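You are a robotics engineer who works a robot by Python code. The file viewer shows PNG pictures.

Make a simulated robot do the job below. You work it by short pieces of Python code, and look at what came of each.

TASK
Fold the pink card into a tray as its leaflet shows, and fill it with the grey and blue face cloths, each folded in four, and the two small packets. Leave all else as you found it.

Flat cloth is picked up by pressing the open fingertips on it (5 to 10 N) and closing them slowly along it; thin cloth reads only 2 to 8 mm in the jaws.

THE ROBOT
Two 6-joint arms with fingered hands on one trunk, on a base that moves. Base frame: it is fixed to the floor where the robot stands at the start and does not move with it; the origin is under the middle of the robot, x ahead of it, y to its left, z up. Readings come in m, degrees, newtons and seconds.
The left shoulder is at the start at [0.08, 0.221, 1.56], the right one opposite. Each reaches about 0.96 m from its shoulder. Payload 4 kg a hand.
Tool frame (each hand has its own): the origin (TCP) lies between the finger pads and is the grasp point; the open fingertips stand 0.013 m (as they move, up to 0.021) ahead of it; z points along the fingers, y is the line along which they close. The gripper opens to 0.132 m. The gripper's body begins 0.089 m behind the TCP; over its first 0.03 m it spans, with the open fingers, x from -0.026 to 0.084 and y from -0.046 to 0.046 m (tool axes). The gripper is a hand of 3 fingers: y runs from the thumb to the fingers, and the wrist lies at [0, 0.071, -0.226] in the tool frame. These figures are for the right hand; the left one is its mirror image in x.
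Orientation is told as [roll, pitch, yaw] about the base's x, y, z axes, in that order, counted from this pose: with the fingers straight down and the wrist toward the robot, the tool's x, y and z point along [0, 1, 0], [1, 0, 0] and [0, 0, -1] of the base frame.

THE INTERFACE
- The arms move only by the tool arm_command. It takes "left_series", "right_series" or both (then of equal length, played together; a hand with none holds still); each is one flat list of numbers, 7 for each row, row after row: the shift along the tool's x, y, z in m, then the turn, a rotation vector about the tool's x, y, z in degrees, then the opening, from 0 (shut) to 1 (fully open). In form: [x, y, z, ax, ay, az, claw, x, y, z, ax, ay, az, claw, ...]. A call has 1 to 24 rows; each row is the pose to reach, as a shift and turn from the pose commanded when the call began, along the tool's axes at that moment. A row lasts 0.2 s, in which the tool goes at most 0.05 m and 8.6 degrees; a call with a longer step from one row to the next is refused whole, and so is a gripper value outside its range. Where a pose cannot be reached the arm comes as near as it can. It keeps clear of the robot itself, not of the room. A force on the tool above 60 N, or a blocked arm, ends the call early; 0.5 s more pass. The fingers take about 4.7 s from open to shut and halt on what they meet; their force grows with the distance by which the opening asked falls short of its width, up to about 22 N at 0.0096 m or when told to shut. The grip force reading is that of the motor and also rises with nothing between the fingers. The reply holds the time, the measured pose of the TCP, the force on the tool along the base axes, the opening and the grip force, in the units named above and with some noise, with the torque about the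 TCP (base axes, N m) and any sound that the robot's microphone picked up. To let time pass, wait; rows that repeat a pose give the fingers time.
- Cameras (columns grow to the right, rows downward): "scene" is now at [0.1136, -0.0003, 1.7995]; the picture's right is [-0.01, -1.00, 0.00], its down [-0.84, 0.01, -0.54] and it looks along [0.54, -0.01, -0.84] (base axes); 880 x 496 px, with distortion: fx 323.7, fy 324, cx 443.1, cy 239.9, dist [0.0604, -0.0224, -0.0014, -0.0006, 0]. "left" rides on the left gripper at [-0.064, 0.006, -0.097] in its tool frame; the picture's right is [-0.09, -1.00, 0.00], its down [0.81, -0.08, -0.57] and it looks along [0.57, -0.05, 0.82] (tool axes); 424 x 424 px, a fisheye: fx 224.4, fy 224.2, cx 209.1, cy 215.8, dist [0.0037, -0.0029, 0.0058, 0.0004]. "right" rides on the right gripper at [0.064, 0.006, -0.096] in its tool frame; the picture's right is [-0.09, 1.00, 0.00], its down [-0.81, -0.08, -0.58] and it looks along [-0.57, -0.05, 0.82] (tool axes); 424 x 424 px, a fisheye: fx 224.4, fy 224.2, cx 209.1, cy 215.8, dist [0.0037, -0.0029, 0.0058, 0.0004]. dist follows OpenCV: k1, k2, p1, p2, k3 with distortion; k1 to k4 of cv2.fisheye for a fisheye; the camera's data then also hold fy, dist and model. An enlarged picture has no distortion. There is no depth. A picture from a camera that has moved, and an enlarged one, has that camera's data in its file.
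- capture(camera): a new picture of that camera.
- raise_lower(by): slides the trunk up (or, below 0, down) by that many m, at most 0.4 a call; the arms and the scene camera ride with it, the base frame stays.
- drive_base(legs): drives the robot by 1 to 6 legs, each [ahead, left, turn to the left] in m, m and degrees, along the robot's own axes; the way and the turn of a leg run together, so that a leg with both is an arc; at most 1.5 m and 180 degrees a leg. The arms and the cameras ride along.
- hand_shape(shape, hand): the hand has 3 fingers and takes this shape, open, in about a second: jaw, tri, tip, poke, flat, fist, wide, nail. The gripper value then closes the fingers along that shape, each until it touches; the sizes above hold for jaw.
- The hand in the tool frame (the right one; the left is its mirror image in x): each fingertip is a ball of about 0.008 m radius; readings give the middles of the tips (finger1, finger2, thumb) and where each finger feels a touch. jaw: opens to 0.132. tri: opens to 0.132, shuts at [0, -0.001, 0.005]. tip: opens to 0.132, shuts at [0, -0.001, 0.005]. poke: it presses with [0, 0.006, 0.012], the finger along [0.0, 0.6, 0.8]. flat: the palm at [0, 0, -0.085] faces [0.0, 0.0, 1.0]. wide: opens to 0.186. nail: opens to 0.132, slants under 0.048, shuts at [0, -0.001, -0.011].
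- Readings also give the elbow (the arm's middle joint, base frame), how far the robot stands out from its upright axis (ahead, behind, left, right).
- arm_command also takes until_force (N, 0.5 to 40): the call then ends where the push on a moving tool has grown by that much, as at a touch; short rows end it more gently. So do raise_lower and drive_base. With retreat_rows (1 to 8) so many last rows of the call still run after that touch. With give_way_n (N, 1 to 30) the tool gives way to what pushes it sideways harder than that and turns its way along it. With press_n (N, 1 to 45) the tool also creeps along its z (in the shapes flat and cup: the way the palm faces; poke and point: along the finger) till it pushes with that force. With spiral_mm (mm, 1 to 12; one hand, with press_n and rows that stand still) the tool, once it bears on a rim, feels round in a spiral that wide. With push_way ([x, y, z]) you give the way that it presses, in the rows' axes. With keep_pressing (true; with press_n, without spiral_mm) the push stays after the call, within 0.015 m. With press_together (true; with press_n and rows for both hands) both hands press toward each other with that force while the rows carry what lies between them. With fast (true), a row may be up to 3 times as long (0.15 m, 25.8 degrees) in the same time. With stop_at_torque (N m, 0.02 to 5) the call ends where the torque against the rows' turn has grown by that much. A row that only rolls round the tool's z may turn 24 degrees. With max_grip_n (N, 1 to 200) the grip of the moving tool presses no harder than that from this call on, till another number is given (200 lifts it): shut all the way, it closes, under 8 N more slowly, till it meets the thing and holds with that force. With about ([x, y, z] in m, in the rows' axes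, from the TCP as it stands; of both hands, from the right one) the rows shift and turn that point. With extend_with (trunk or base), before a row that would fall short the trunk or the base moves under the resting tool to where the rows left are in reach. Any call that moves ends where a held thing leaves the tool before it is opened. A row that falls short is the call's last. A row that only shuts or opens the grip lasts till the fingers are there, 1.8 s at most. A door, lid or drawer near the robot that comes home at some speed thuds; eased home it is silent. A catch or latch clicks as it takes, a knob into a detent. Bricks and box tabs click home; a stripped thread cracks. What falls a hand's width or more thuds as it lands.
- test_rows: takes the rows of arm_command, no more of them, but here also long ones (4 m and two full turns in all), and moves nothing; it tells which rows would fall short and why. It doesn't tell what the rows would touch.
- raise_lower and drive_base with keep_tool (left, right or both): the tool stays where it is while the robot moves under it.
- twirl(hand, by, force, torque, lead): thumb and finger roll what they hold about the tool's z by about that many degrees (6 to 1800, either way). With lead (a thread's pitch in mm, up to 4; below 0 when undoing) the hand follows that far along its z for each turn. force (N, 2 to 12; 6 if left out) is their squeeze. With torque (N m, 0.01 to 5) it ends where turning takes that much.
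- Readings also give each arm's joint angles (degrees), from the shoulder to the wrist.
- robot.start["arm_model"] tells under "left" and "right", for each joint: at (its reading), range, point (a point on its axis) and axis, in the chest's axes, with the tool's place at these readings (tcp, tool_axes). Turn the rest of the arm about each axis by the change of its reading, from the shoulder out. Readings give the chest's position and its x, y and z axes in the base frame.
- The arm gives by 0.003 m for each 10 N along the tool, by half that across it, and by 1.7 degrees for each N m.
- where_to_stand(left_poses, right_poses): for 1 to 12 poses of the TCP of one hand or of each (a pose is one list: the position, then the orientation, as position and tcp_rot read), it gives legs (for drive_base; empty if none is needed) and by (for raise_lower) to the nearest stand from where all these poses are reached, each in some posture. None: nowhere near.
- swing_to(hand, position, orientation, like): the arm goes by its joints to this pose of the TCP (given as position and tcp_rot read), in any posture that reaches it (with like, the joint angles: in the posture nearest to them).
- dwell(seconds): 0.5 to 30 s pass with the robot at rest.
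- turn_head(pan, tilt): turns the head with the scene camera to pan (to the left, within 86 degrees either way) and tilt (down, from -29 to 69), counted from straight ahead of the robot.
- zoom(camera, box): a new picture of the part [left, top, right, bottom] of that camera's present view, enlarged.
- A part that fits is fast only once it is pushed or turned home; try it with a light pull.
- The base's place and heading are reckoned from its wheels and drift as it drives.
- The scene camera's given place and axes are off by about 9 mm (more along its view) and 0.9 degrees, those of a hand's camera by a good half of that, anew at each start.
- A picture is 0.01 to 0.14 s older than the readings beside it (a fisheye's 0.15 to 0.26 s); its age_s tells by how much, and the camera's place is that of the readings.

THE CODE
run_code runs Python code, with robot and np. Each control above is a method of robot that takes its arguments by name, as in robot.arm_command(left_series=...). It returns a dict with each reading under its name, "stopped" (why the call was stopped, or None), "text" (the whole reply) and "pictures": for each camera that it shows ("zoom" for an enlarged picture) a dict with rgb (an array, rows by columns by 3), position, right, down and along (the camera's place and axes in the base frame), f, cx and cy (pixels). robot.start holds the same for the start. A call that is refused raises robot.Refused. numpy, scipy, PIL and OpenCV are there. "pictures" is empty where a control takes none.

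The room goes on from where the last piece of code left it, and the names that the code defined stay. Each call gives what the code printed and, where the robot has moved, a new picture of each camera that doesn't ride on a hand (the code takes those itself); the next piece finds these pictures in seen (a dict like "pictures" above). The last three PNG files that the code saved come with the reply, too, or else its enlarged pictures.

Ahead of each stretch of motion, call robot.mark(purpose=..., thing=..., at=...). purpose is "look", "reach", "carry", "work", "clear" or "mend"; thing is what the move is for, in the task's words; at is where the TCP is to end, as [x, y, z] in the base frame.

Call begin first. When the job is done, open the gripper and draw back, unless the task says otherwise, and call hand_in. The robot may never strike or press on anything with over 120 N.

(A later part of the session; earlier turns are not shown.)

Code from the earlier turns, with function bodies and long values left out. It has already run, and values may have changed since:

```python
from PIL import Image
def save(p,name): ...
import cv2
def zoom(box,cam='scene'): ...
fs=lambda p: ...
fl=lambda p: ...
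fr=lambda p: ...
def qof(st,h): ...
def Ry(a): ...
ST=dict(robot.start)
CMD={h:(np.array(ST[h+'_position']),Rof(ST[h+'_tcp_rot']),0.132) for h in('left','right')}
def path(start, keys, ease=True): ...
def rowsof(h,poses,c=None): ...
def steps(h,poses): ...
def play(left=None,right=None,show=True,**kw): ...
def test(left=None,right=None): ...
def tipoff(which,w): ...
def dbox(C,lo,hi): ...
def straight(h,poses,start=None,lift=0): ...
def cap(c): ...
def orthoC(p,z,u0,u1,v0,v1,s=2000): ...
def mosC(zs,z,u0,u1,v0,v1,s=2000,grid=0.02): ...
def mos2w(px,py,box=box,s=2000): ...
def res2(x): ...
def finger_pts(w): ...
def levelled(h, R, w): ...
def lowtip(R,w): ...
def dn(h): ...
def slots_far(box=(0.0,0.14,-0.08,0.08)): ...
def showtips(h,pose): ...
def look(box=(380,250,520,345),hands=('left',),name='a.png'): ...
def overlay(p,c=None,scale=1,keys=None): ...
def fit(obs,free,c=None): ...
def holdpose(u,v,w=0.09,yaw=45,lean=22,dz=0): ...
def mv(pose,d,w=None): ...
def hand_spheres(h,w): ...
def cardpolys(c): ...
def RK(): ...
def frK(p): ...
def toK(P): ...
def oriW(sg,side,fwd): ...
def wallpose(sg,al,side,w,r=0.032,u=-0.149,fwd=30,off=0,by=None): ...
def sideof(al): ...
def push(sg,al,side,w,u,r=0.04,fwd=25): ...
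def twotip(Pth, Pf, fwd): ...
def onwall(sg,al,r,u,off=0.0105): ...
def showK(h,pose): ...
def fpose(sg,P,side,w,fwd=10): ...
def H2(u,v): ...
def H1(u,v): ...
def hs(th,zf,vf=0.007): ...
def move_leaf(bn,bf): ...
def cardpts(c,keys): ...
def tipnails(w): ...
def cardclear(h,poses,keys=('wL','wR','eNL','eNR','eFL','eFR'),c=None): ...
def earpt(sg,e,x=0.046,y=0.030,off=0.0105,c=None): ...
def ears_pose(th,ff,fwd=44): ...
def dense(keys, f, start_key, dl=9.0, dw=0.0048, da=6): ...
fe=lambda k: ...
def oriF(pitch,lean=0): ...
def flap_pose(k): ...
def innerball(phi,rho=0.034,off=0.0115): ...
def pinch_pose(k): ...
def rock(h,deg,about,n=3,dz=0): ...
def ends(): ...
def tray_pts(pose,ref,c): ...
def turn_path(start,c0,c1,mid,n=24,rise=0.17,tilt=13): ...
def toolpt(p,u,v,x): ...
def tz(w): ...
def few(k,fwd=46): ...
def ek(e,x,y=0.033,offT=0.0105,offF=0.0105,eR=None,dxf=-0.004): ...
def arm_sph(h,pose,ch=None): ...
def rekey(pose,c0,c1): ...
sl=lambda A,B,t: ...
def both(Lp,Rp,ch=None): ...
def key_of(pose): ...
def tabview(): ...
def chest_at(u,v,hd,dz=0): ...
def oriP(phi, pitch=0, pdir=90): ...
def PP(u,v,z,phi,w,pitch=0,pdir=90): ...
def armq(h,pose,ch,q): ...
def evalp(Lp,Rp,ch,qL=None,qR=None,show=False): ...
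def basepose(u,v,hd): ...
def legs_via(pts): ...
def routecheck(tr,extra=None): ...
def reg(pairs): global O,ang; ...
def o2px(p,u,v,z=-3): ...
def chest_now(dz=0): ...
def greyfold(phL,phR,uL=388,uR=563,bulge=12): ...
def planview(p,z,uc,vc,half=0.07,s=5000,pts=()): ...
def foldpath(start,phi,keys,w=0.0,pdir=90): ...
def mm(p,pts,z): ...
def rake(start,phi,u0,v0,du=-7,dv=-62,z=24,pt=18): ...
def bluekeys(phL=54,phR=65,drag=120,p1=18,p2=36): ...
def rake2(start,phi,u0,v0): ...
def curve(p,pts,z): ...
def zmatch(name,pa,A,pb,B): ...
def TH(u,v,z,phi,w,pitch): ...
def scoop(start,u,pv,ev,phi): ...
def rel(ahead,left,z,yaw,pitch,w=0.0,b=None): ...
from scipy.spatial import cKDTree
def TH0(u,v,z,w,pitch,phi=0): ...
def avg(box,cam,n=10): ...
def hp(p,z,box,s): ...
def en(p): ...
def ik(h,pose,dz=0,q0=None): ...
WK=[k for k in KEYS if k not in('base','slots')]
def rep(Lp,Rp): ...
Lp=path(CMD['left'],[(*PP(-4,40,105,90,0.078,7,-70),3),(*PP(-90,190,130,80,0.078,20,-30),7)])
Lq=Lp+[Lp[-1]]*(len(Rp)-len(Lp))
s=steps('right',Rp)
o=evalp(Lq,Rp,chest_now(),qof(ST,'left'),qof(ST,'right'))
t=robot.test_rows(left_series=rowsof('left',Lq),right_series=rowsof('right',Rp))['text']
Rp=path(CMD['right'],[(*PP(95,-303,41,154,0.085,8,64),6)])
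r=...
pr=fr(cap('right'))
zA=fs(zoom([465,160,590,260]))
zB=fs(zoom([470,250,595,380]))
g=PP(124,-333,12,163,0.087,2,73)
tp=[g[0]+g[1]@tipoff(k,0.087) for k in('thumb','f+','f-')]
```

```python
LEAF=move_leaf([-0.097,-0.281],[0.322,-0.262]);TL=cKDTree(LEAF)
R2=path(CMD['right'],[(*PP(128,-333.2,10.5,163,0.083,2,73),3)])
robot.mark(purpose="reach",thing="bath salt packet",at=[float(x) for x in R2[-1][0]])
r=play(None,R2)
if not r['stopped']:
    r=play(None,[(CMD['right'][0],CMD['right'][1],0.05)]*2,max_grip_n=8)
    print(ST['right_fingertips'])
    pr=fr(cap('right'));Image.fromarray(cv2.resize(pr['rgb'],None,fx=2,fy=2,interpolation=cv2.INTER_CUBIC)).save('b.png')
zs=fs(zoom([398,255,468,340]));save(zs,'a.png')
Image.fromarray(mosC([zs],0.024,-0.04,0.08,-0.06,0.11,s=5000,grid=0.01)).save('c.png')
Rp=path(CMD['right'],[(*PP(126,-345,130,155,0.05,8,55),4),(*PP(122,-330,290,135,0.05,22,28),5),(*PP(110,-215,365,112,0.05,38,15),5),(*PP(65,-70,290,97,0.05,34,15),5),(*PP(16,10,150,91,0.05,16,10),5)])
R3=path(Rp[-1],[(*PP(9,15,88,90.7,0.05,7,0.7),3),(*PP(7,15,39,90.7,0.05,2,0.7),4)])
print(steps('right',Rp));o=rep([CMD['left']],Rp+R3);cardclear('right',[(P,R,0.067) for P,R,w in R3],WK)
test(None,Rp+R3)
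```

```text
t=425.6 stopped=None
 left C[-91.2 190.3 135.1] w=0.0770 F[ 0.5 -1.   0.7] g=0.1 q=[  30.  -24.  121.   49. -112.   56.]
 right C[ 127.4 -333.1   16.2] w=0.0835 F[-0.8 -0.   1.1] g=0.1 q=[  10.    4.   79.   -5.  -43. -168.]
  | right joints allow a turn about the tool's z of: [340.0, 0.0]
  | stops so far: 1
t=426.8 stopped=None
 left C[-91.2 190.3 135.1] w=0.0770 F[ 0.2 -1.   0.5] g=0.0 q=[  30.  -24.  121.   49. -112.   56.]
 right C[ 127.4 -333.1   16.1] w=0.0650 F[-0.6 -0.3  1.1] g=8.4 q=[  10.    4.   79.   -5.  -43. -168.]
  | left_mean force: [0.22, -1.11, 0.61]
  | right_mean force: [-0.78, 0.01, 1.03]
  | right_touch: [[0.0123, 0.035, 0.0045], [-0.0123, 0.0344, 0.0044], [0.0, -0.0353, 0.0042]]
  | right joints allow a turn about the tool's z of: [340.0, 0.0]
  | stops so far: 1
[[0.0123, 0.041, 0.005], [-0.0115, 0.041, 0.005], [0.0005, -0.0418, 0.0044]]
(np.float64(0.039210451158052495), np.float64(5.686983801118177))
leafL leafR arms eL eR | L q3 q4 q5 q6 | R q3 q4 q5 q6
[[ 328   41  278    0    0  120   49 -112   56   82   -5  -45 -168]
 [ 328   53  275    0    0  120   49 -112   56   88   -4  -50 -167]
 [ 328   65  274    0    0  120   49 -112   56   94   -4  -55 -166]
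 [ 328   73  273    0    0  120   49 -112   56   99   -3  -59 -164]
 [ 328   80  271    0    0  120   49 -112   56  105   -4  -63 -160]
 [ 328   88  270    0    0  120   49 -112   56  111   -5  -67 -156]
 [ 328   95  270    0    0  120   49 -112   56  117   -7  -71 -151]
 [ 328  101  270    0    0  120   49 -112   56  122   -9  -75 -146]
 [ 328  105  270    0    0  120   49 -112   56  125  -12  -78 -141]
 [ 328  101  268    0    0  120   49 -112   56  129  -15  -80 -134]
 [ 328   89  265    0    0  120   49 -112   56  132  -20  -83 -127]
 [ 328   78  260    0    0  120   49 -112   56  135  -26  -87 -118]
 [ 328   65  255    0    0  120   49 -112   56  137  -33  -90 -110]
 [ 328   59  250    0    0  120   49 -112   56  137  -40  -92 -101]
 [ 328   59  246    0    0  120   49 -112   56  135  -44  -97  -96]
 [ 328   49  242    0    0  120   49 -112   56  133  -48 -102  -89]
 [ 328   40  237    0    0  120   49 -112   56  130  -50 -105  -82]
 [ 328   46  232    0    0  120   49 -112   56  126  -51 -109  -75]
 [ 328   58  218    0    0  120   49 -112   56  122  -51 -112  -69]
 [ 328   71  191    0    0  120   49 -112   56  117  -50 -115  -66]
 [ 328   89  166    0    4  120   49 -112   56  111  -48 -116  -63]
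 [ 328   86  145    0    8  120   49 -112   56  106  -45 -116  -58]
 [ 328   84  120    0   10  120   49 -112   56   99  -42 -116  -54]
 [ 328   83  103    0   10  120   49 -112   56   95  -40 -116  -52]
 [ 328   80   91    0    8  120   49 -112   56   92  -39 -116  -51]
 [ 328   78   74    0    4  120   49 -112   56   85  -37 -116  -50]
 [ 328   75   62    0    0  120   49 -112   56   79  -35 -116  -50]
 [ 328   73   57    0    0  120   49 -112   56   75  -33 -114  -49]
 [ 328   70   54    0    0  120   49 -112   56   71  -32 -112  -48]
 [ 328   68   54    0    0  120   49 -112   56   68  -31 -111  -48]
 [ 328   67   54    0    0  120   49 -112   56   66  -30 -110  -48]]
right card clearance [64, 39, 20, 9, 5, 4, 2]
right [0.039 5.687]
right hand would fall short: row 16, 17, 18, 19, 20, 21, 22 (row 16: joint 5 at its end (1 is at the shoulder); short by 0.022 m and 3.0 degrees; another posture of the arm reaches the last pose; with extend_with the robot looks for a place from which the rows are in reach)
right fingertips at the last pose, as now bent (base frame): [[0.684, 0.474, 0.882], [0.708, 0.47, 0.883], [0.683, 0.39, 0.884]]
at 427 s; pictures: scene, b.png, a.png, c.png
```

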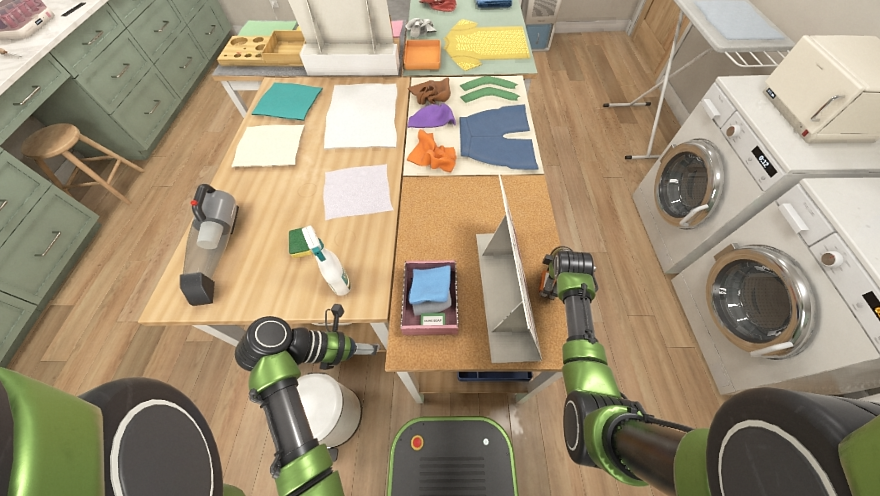

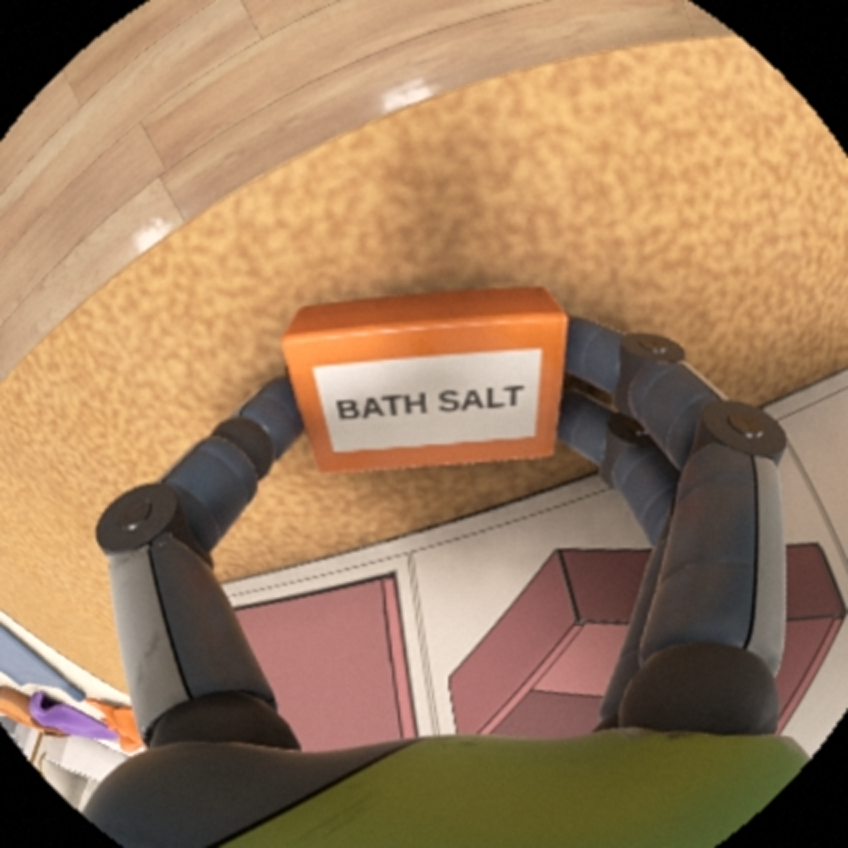

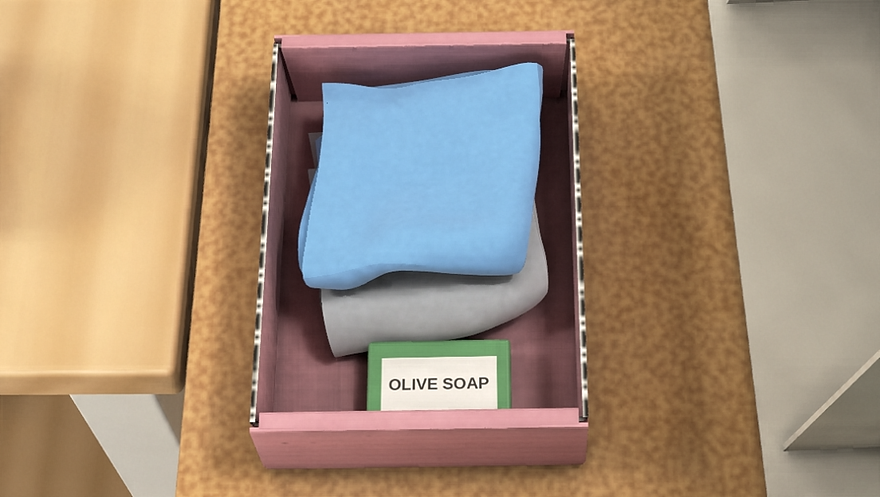

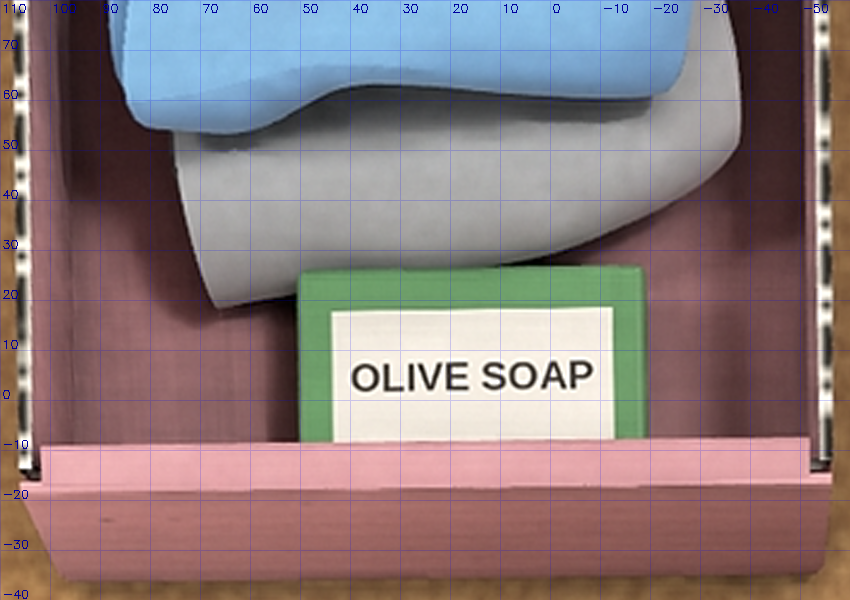

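```python
Rp=path(CMD['right'],[(*PP(126,-345,130,155,0.05,8,55),4),(*PP(122,-325,295,137,0.05,22,28),5),(*PP(110,-205,368,118,0.05,38,18),5),(*PP(62,-55,275,106,0.05,34,20),5),(*PP(12,13,105,94,0.05,12,10),5)])
R3=path(Rp[-1],[(*PP(9,15.5,66,90.7,0.05,4,0.7),3),(*PP(8,15.5,39,90.7,0.05,2,0.7),3)])
s=steps('right',Rp);print(s);o=evalp([CMD['left']]*len(Rp+R3),Rp+R3,chest_now(),qof(ST,'left'),qof(ST,'right'));print(o[:,1].round(),o[:,11].round(),o[:,2].min())
t=robot.test_rows(right_series=rowsof('right',Rp))['text'];print(t)
t2=robot.test_rows(right_series=rowsof('right',Rp[::2]+R3))['text'];print(t2)
if 'would fall short' not in t+t2 and s[0]<0.05 and s[1]<8.6 and o[:,1].min()>30:
    robot.mark(purpose="carry",thing="bath salt packet",at=[float(x) for x in R3[-1][0]])
    r=play(None,Rp)
    pr=fr(cap('right'));Image.fromarray(cv2.resize(pr['rgb'],None,fx=2,fy=2,interpolation=cv2.INTER_CUBIC)).save('b.png')
    zs=fs(zoom([390,275,470,345]));save(zs,'a.png')
```

```text
(np.float64(0.04306760250894546), np.float64(5.18966598524284))
[ 41.  53.  65.  73.  80.  88.  95. 101. 103.  98.  85.  74.  63.  61.  64.  50.  48.  55.  65.  81.  87.  84.  80.  79.  77.  74.  70.  69.  68.  67.] [ -45.  -50.  -55.  -59.  -63.  -67.  -71.  -75.  -78.  -80.  -83.  -85.  -88.  -90.  -94.  -97. -100. -103. -105. -109. -112. -114. -114. -114. -114. -114. -114. -112. -111. -110.] 54.155628626683416
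every row is in reach
right fingertips at the last pose, as now bent (base frame): [[0.686, 0.47, 0.947], [0.71, 0.468, 0.952], [0.69, 0.387, 0.949]]
every row is in reach
right fingertips at the last pose, as now bent (base frame): [[0.685, 0.474, 0.882], [0.709, 0.47, 0.883], [0.684, 0.39, 0.883]]
t=432.2 stopped=None
 left C[-91.4 191.  134.9] w=0.0770 F[ 0.5 -0.7  0.5] g=0.1 q=[  30.  -24.  121.   49. -112.   56.]
 right C[  9.7  13.9 110.8] w=0.0650 F[-0.6  0.2  0.2] g=8.0 q=[ -48.   10.   87.  -38. -114.  -52.]
  | right_touch: [[0.0114, 0.0355, 0.0053], [-0.0101, 0.0348, 0.0052], [-0.0001, -0.0353, 0.0035]]
  | right joints allow a turn about the tool's z of: [0.0, -120.0]
  | stops so far: 1
at 432 s; pictures: scene, b.png, a.png
```

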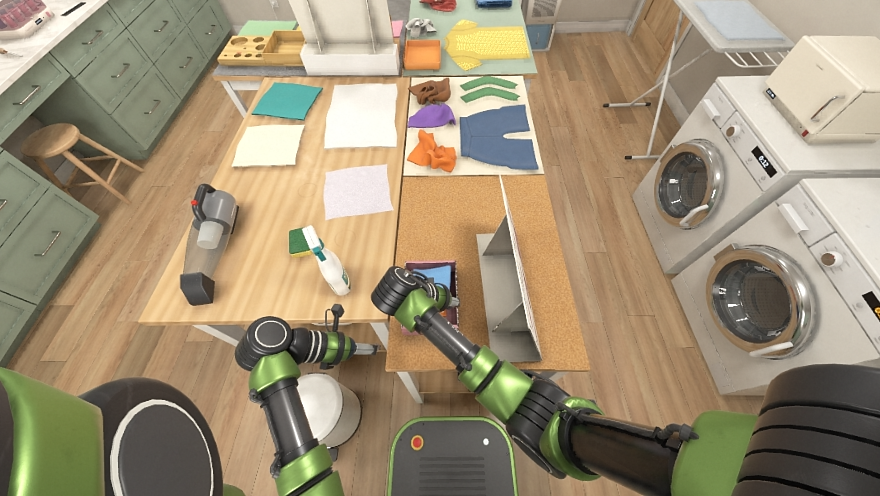

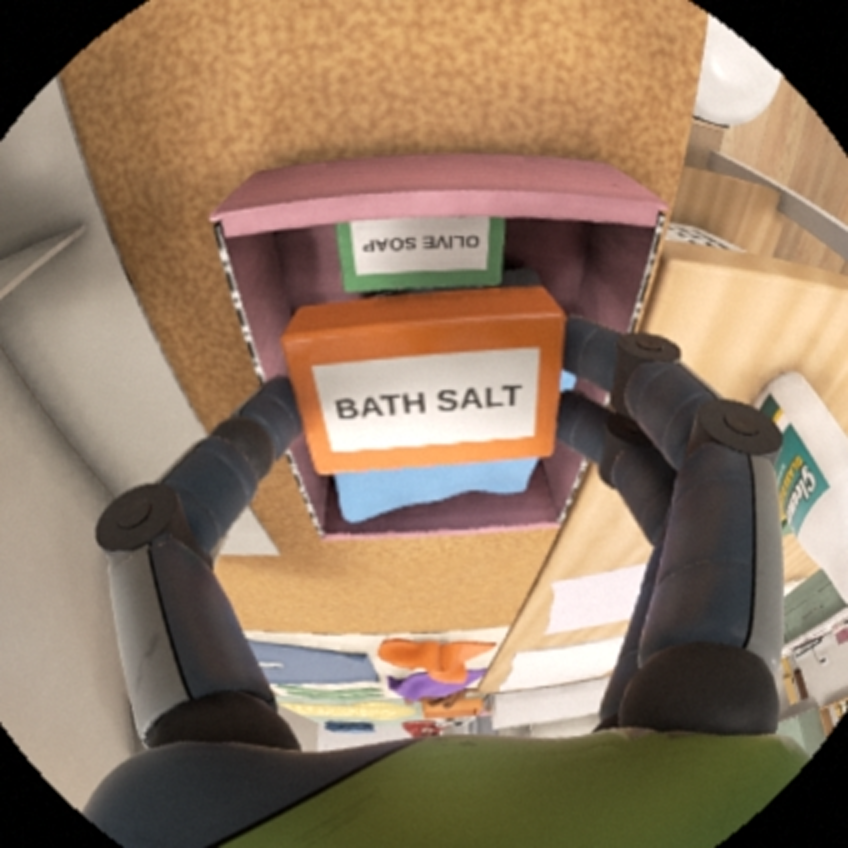

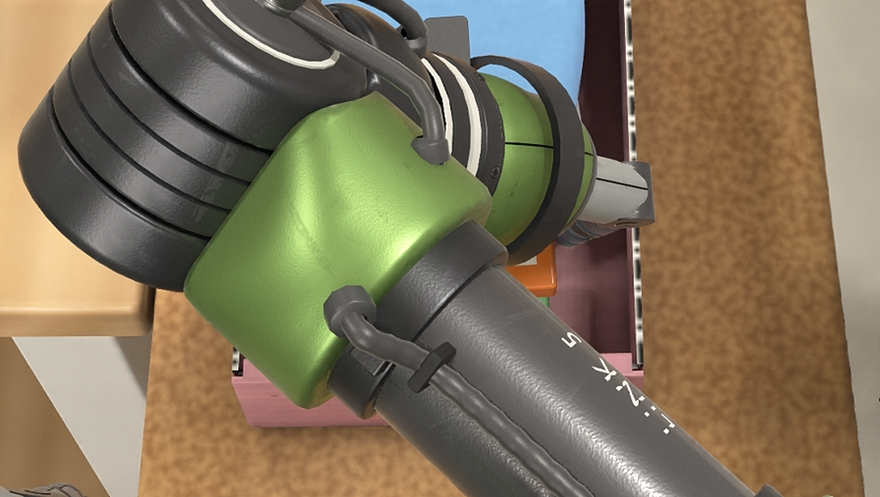

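```python
print(mm(pr,[(345/2,290/2),(503/2,286/2)],24),mm(pr,[(225/2,223/2),(440/2,216/2),(655/2,225/2)],60))
R3=path(CMD['right'],[(*PP(10,16,68,90.7,0.05,4.5,0.7),3),(*PP(8.5,16,47,90.7,0.05,2,0.7),2)])
R4=path(R3[-1],[(*PP(8.5,16,35.5,90.7,0.05,2,0.7),3)])
robot.mark(purpose="carry",thing="bath salt packet",at=[float(x) for x in R4[-1][0]])
r=play(None,R3+R4,until_force=3)
pr=fr(cap('right'));Image.fromarray(cv2.resize(pr['rgb'],None,fx=2,fy=2,interpolation=cv2.INTER_CUBIC)).save('b.png')
```

```text
[[23.4, -16.5], [23.9, 53.1]] [[-26.6, -48.1], [-22.3, 21.8], [-23.7, 97.8]]
t=436.1 stopped=None
 left C[-91.2 191.2 134.8] w=0.0770 F[ 0.4 -0.7  0.4] g=0.1 q=[  30.  -24.  121.   49. -112.   56.]
 right C[ 8.  17.2 41.3] w=0.0650 F[-0.9 -0.3 -0.1] g=7.8 q=[ -45.   17.   66.  -30. -110.  -48.]
  | right_touch: [[0.0125, 0.0354, 0.005], [-0.0119, 0.035, 0.0055], [0.0, -0.0342, 0.0037]]
  | right joints allow a turn about the tool's z of: [10.0, -120.0]
  | stops so far: 1
at 436 s; pictures: scene, b.png
```

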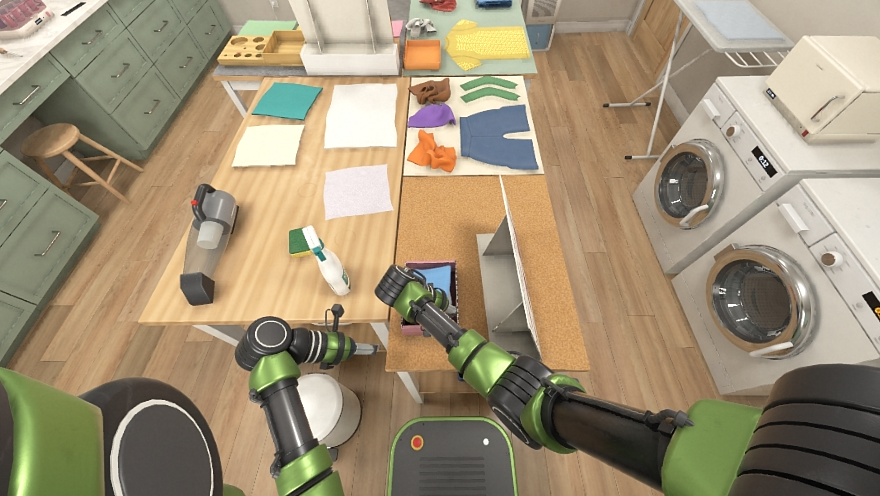

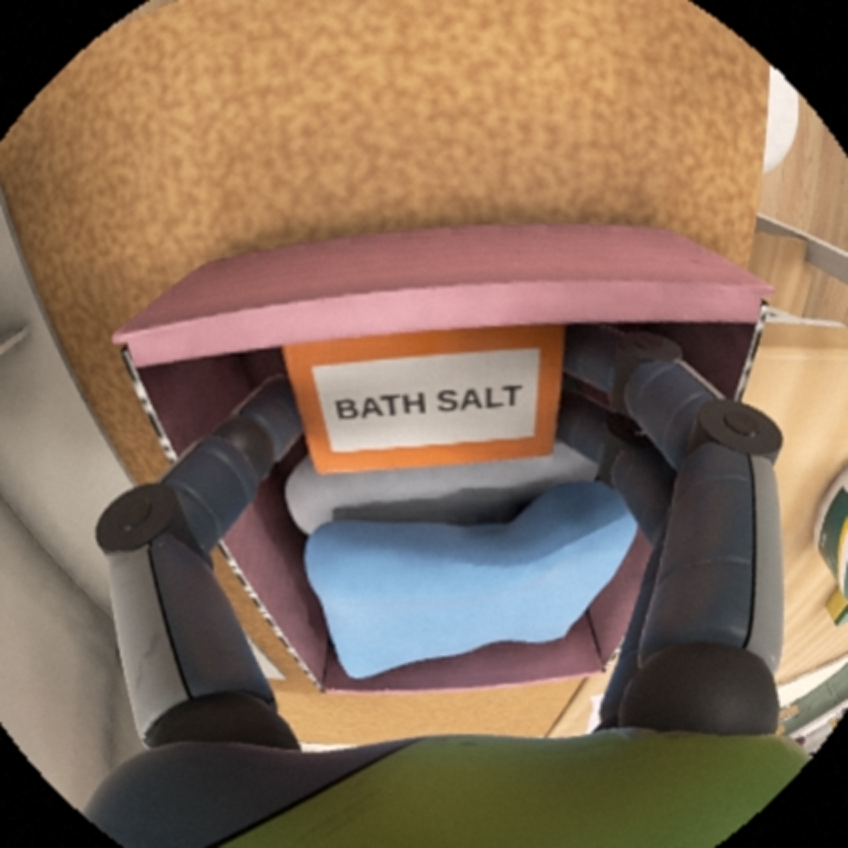

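```python
st=(CMD['right'][0],CMD['right'][1],0.079)
Rp=[st]+path(st,[(*PP(10,17,70,90.7,0.082,5,0.7),3),(*PP(4,8,115,91,0.088,16,10),2),(*PP(-90,-70,165,88,0.10,36,35),6)])
o=evalp([CMD['left']]*len(Rp),Rp,chest_now(),qof(ST,'left'),qof(ST,'right'));print(o[:,1].round(),o[:,11].round(),o[:,2].round())
c=cardclear('right',Rp,WK);s=steps('right',Rp)
t=robot.test_rows(right_series=rowsof('right',Rp))['text'];print(t,s)
if 'would fall short' not in t and o[:,1:3].min()>25 and s[1]<8.6:
    robot.mark(purpose="clear",thing="bath salt packet",at=[float(x) for x in Rp[-1][0]])
    r=play(None,Rp)
    zs=fs(zoom([392,255,472,342]));save(zs,'a.png')
    pr=fr(cap('right'));pl=fl(cap('left'))
    Image.fromarray(np.hstack([cv2.resize(p['rgb'],None,fx=2,fy=2,interpolation=cv2.INTER_CUBIC) for p in(pl,pr)])).save('b.png')
```

```text
[68. 68. 70. 72. 77. 84. 86. 91. 92. 70. 54. 51.] [-109. -110. -111. -113. -115. -115. -114. -113. -112. -109. -105. -103.] [ 54.  53.  53.  55.  64.  82.  99. 102. 108. 116. 129. 139.]
right card clearance [3, 4, 7, 9, 21, 42, 53, 62, 72, 86, 104, 115]
every row is in reach
right fingertips at the last pose, as now bent (base frame): [[0.574, 0.405, 1.018], [0.594, 0.399, 1.029], [0.575, 0.324, 0.995]] (np.float64(0.030794878911798655), np.float64(6.042371062275401))
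t=440.5 stopped=None
 left C[-91.7 190.4 135.2] w=0.0770 F[-0.  -0.3  0.3] g=0.0 q=[  30.  -24.  121.   49. -112.   56.]
 right C[-92.3 -70.9 169.1] w=0.1000 F[-0.1  0.5 -0.1] g=0.0 q=[ -53.  -24.  128.  -33. -103.  -32.]
  | right joints allow a turn about the tool's z of: [210.0, -120.0]
  | stops so far: 1
at 440 s; pictures: scene, a.png, b.png
```

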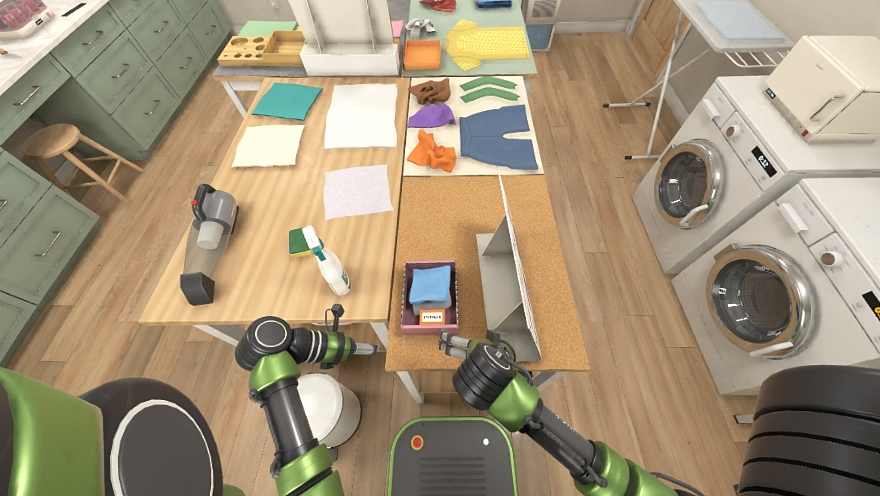

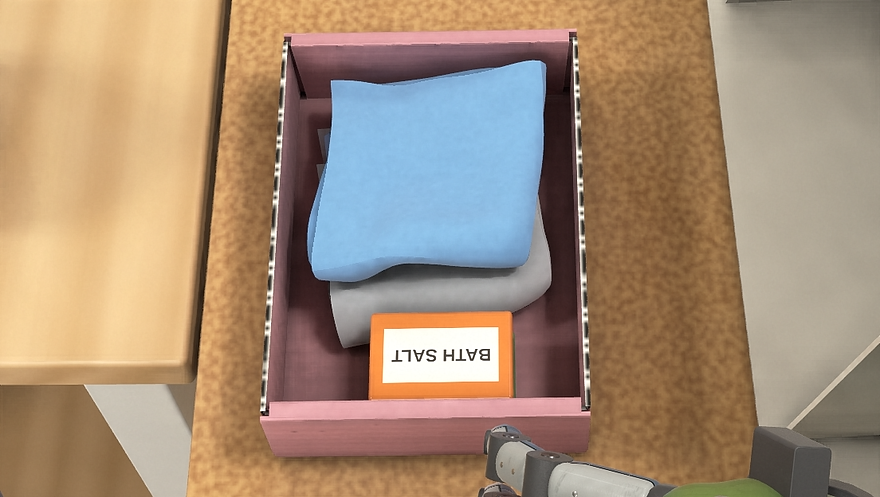

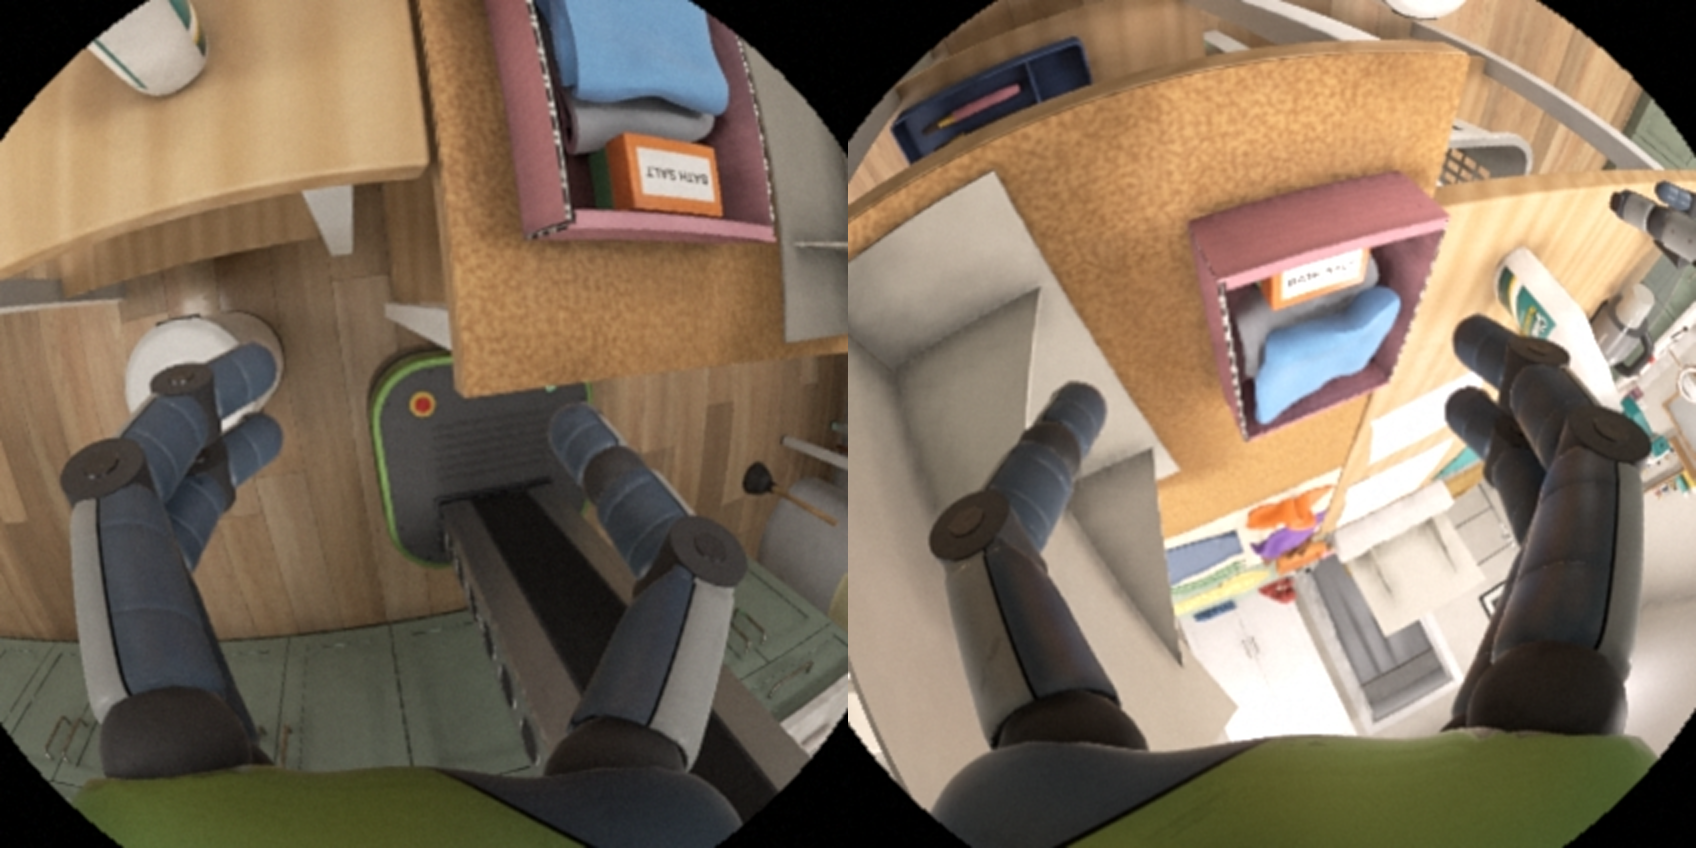

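```python
zl=fl(zoom([240,0,400,125],'left'));zr=fr(zoom([165,80,310,225],'right'))
Image.fromarray(np.hstack([cv2.resize(p['rgb'],None,fx=2,fy=2,interpolation=cv2.INTER_CUBIC) for p in(zl,zr)])).save('b.png')
p0=robot.start['pictures']['scene'];p1=cap('scene')
Image.fromarray(cv2.resize(p0['rgb'],None,fx=1.8,fy=1.8,interpolation=cv2.INTER_CUBIC)).save('a.png')
z=zoom([130,20,640,390]);save(z,'c.png')
print(mm(fs(zoom([392,255,472,342])),[(285,34),(577,30),(262,416),(591,411)],60))
```

```text
[[178.5, 102.2], [179.7, -53.2], [-27.9, 99.7], [-26.1, -55.5]]
at 440 s; pictures: b.png, a.png, c.png
```

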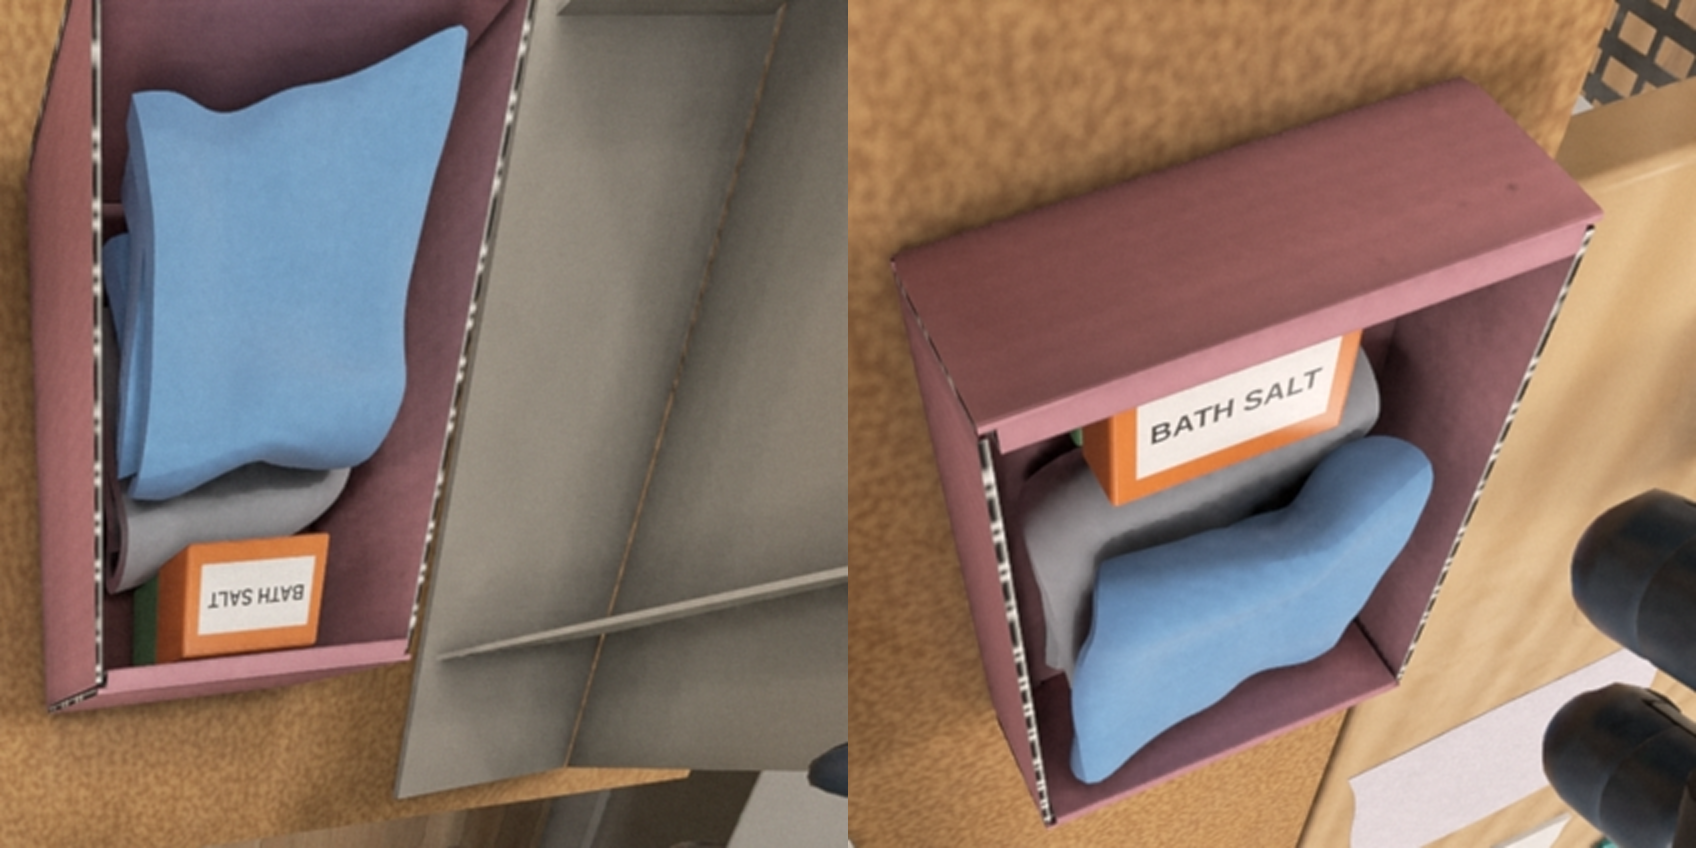

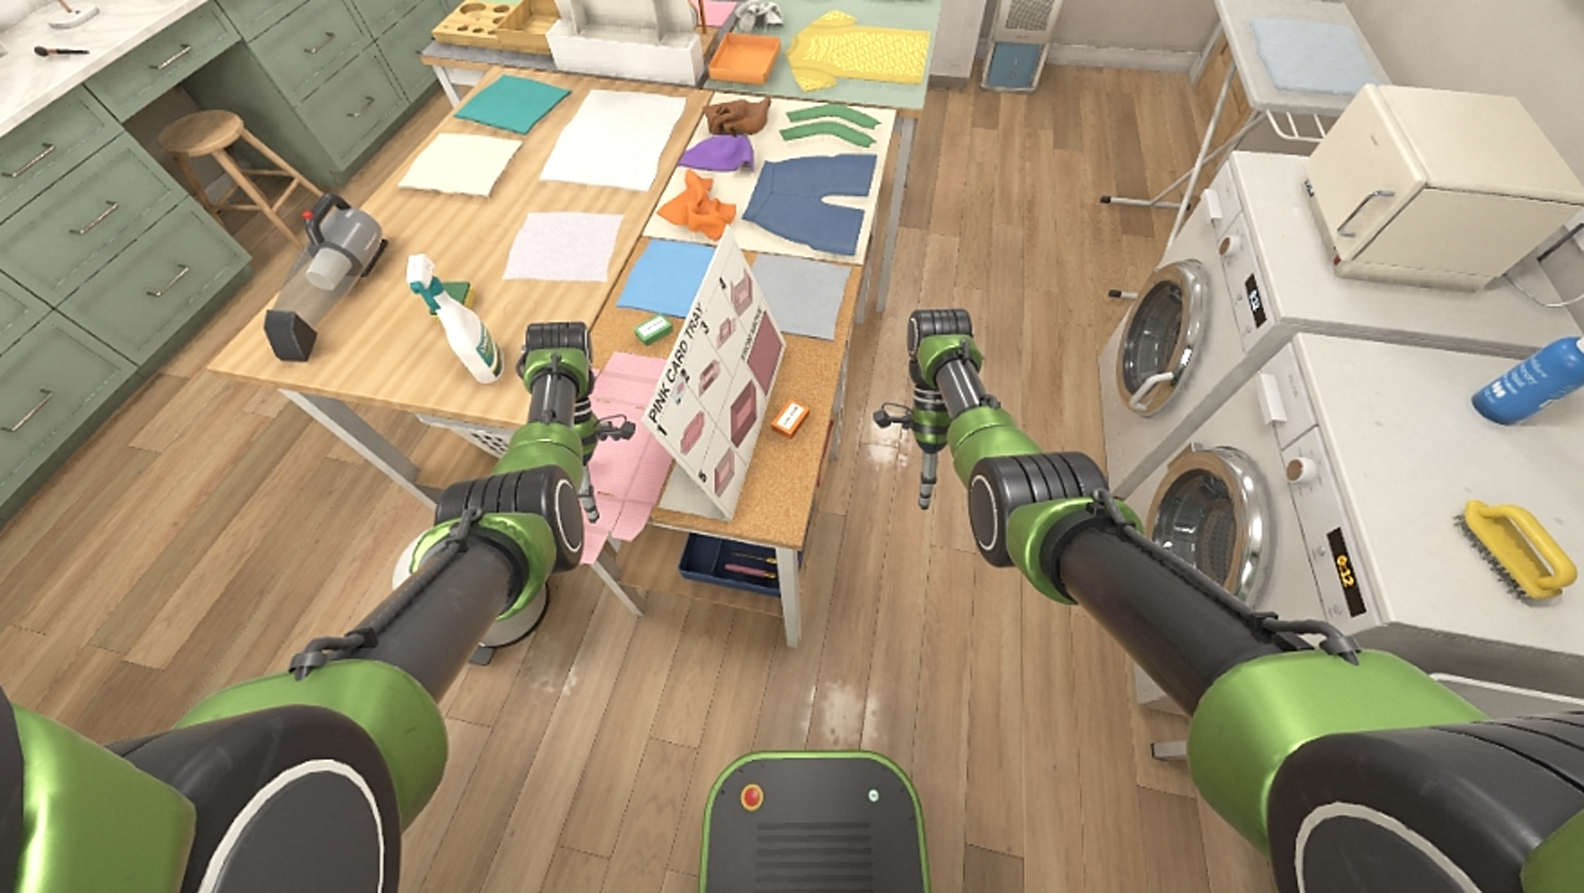

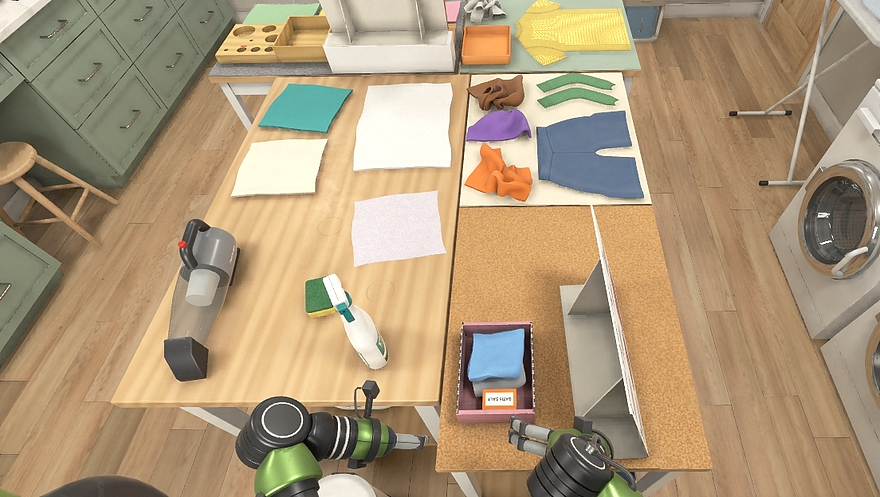

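Request:
hand_in()

```text
Handed in.
```

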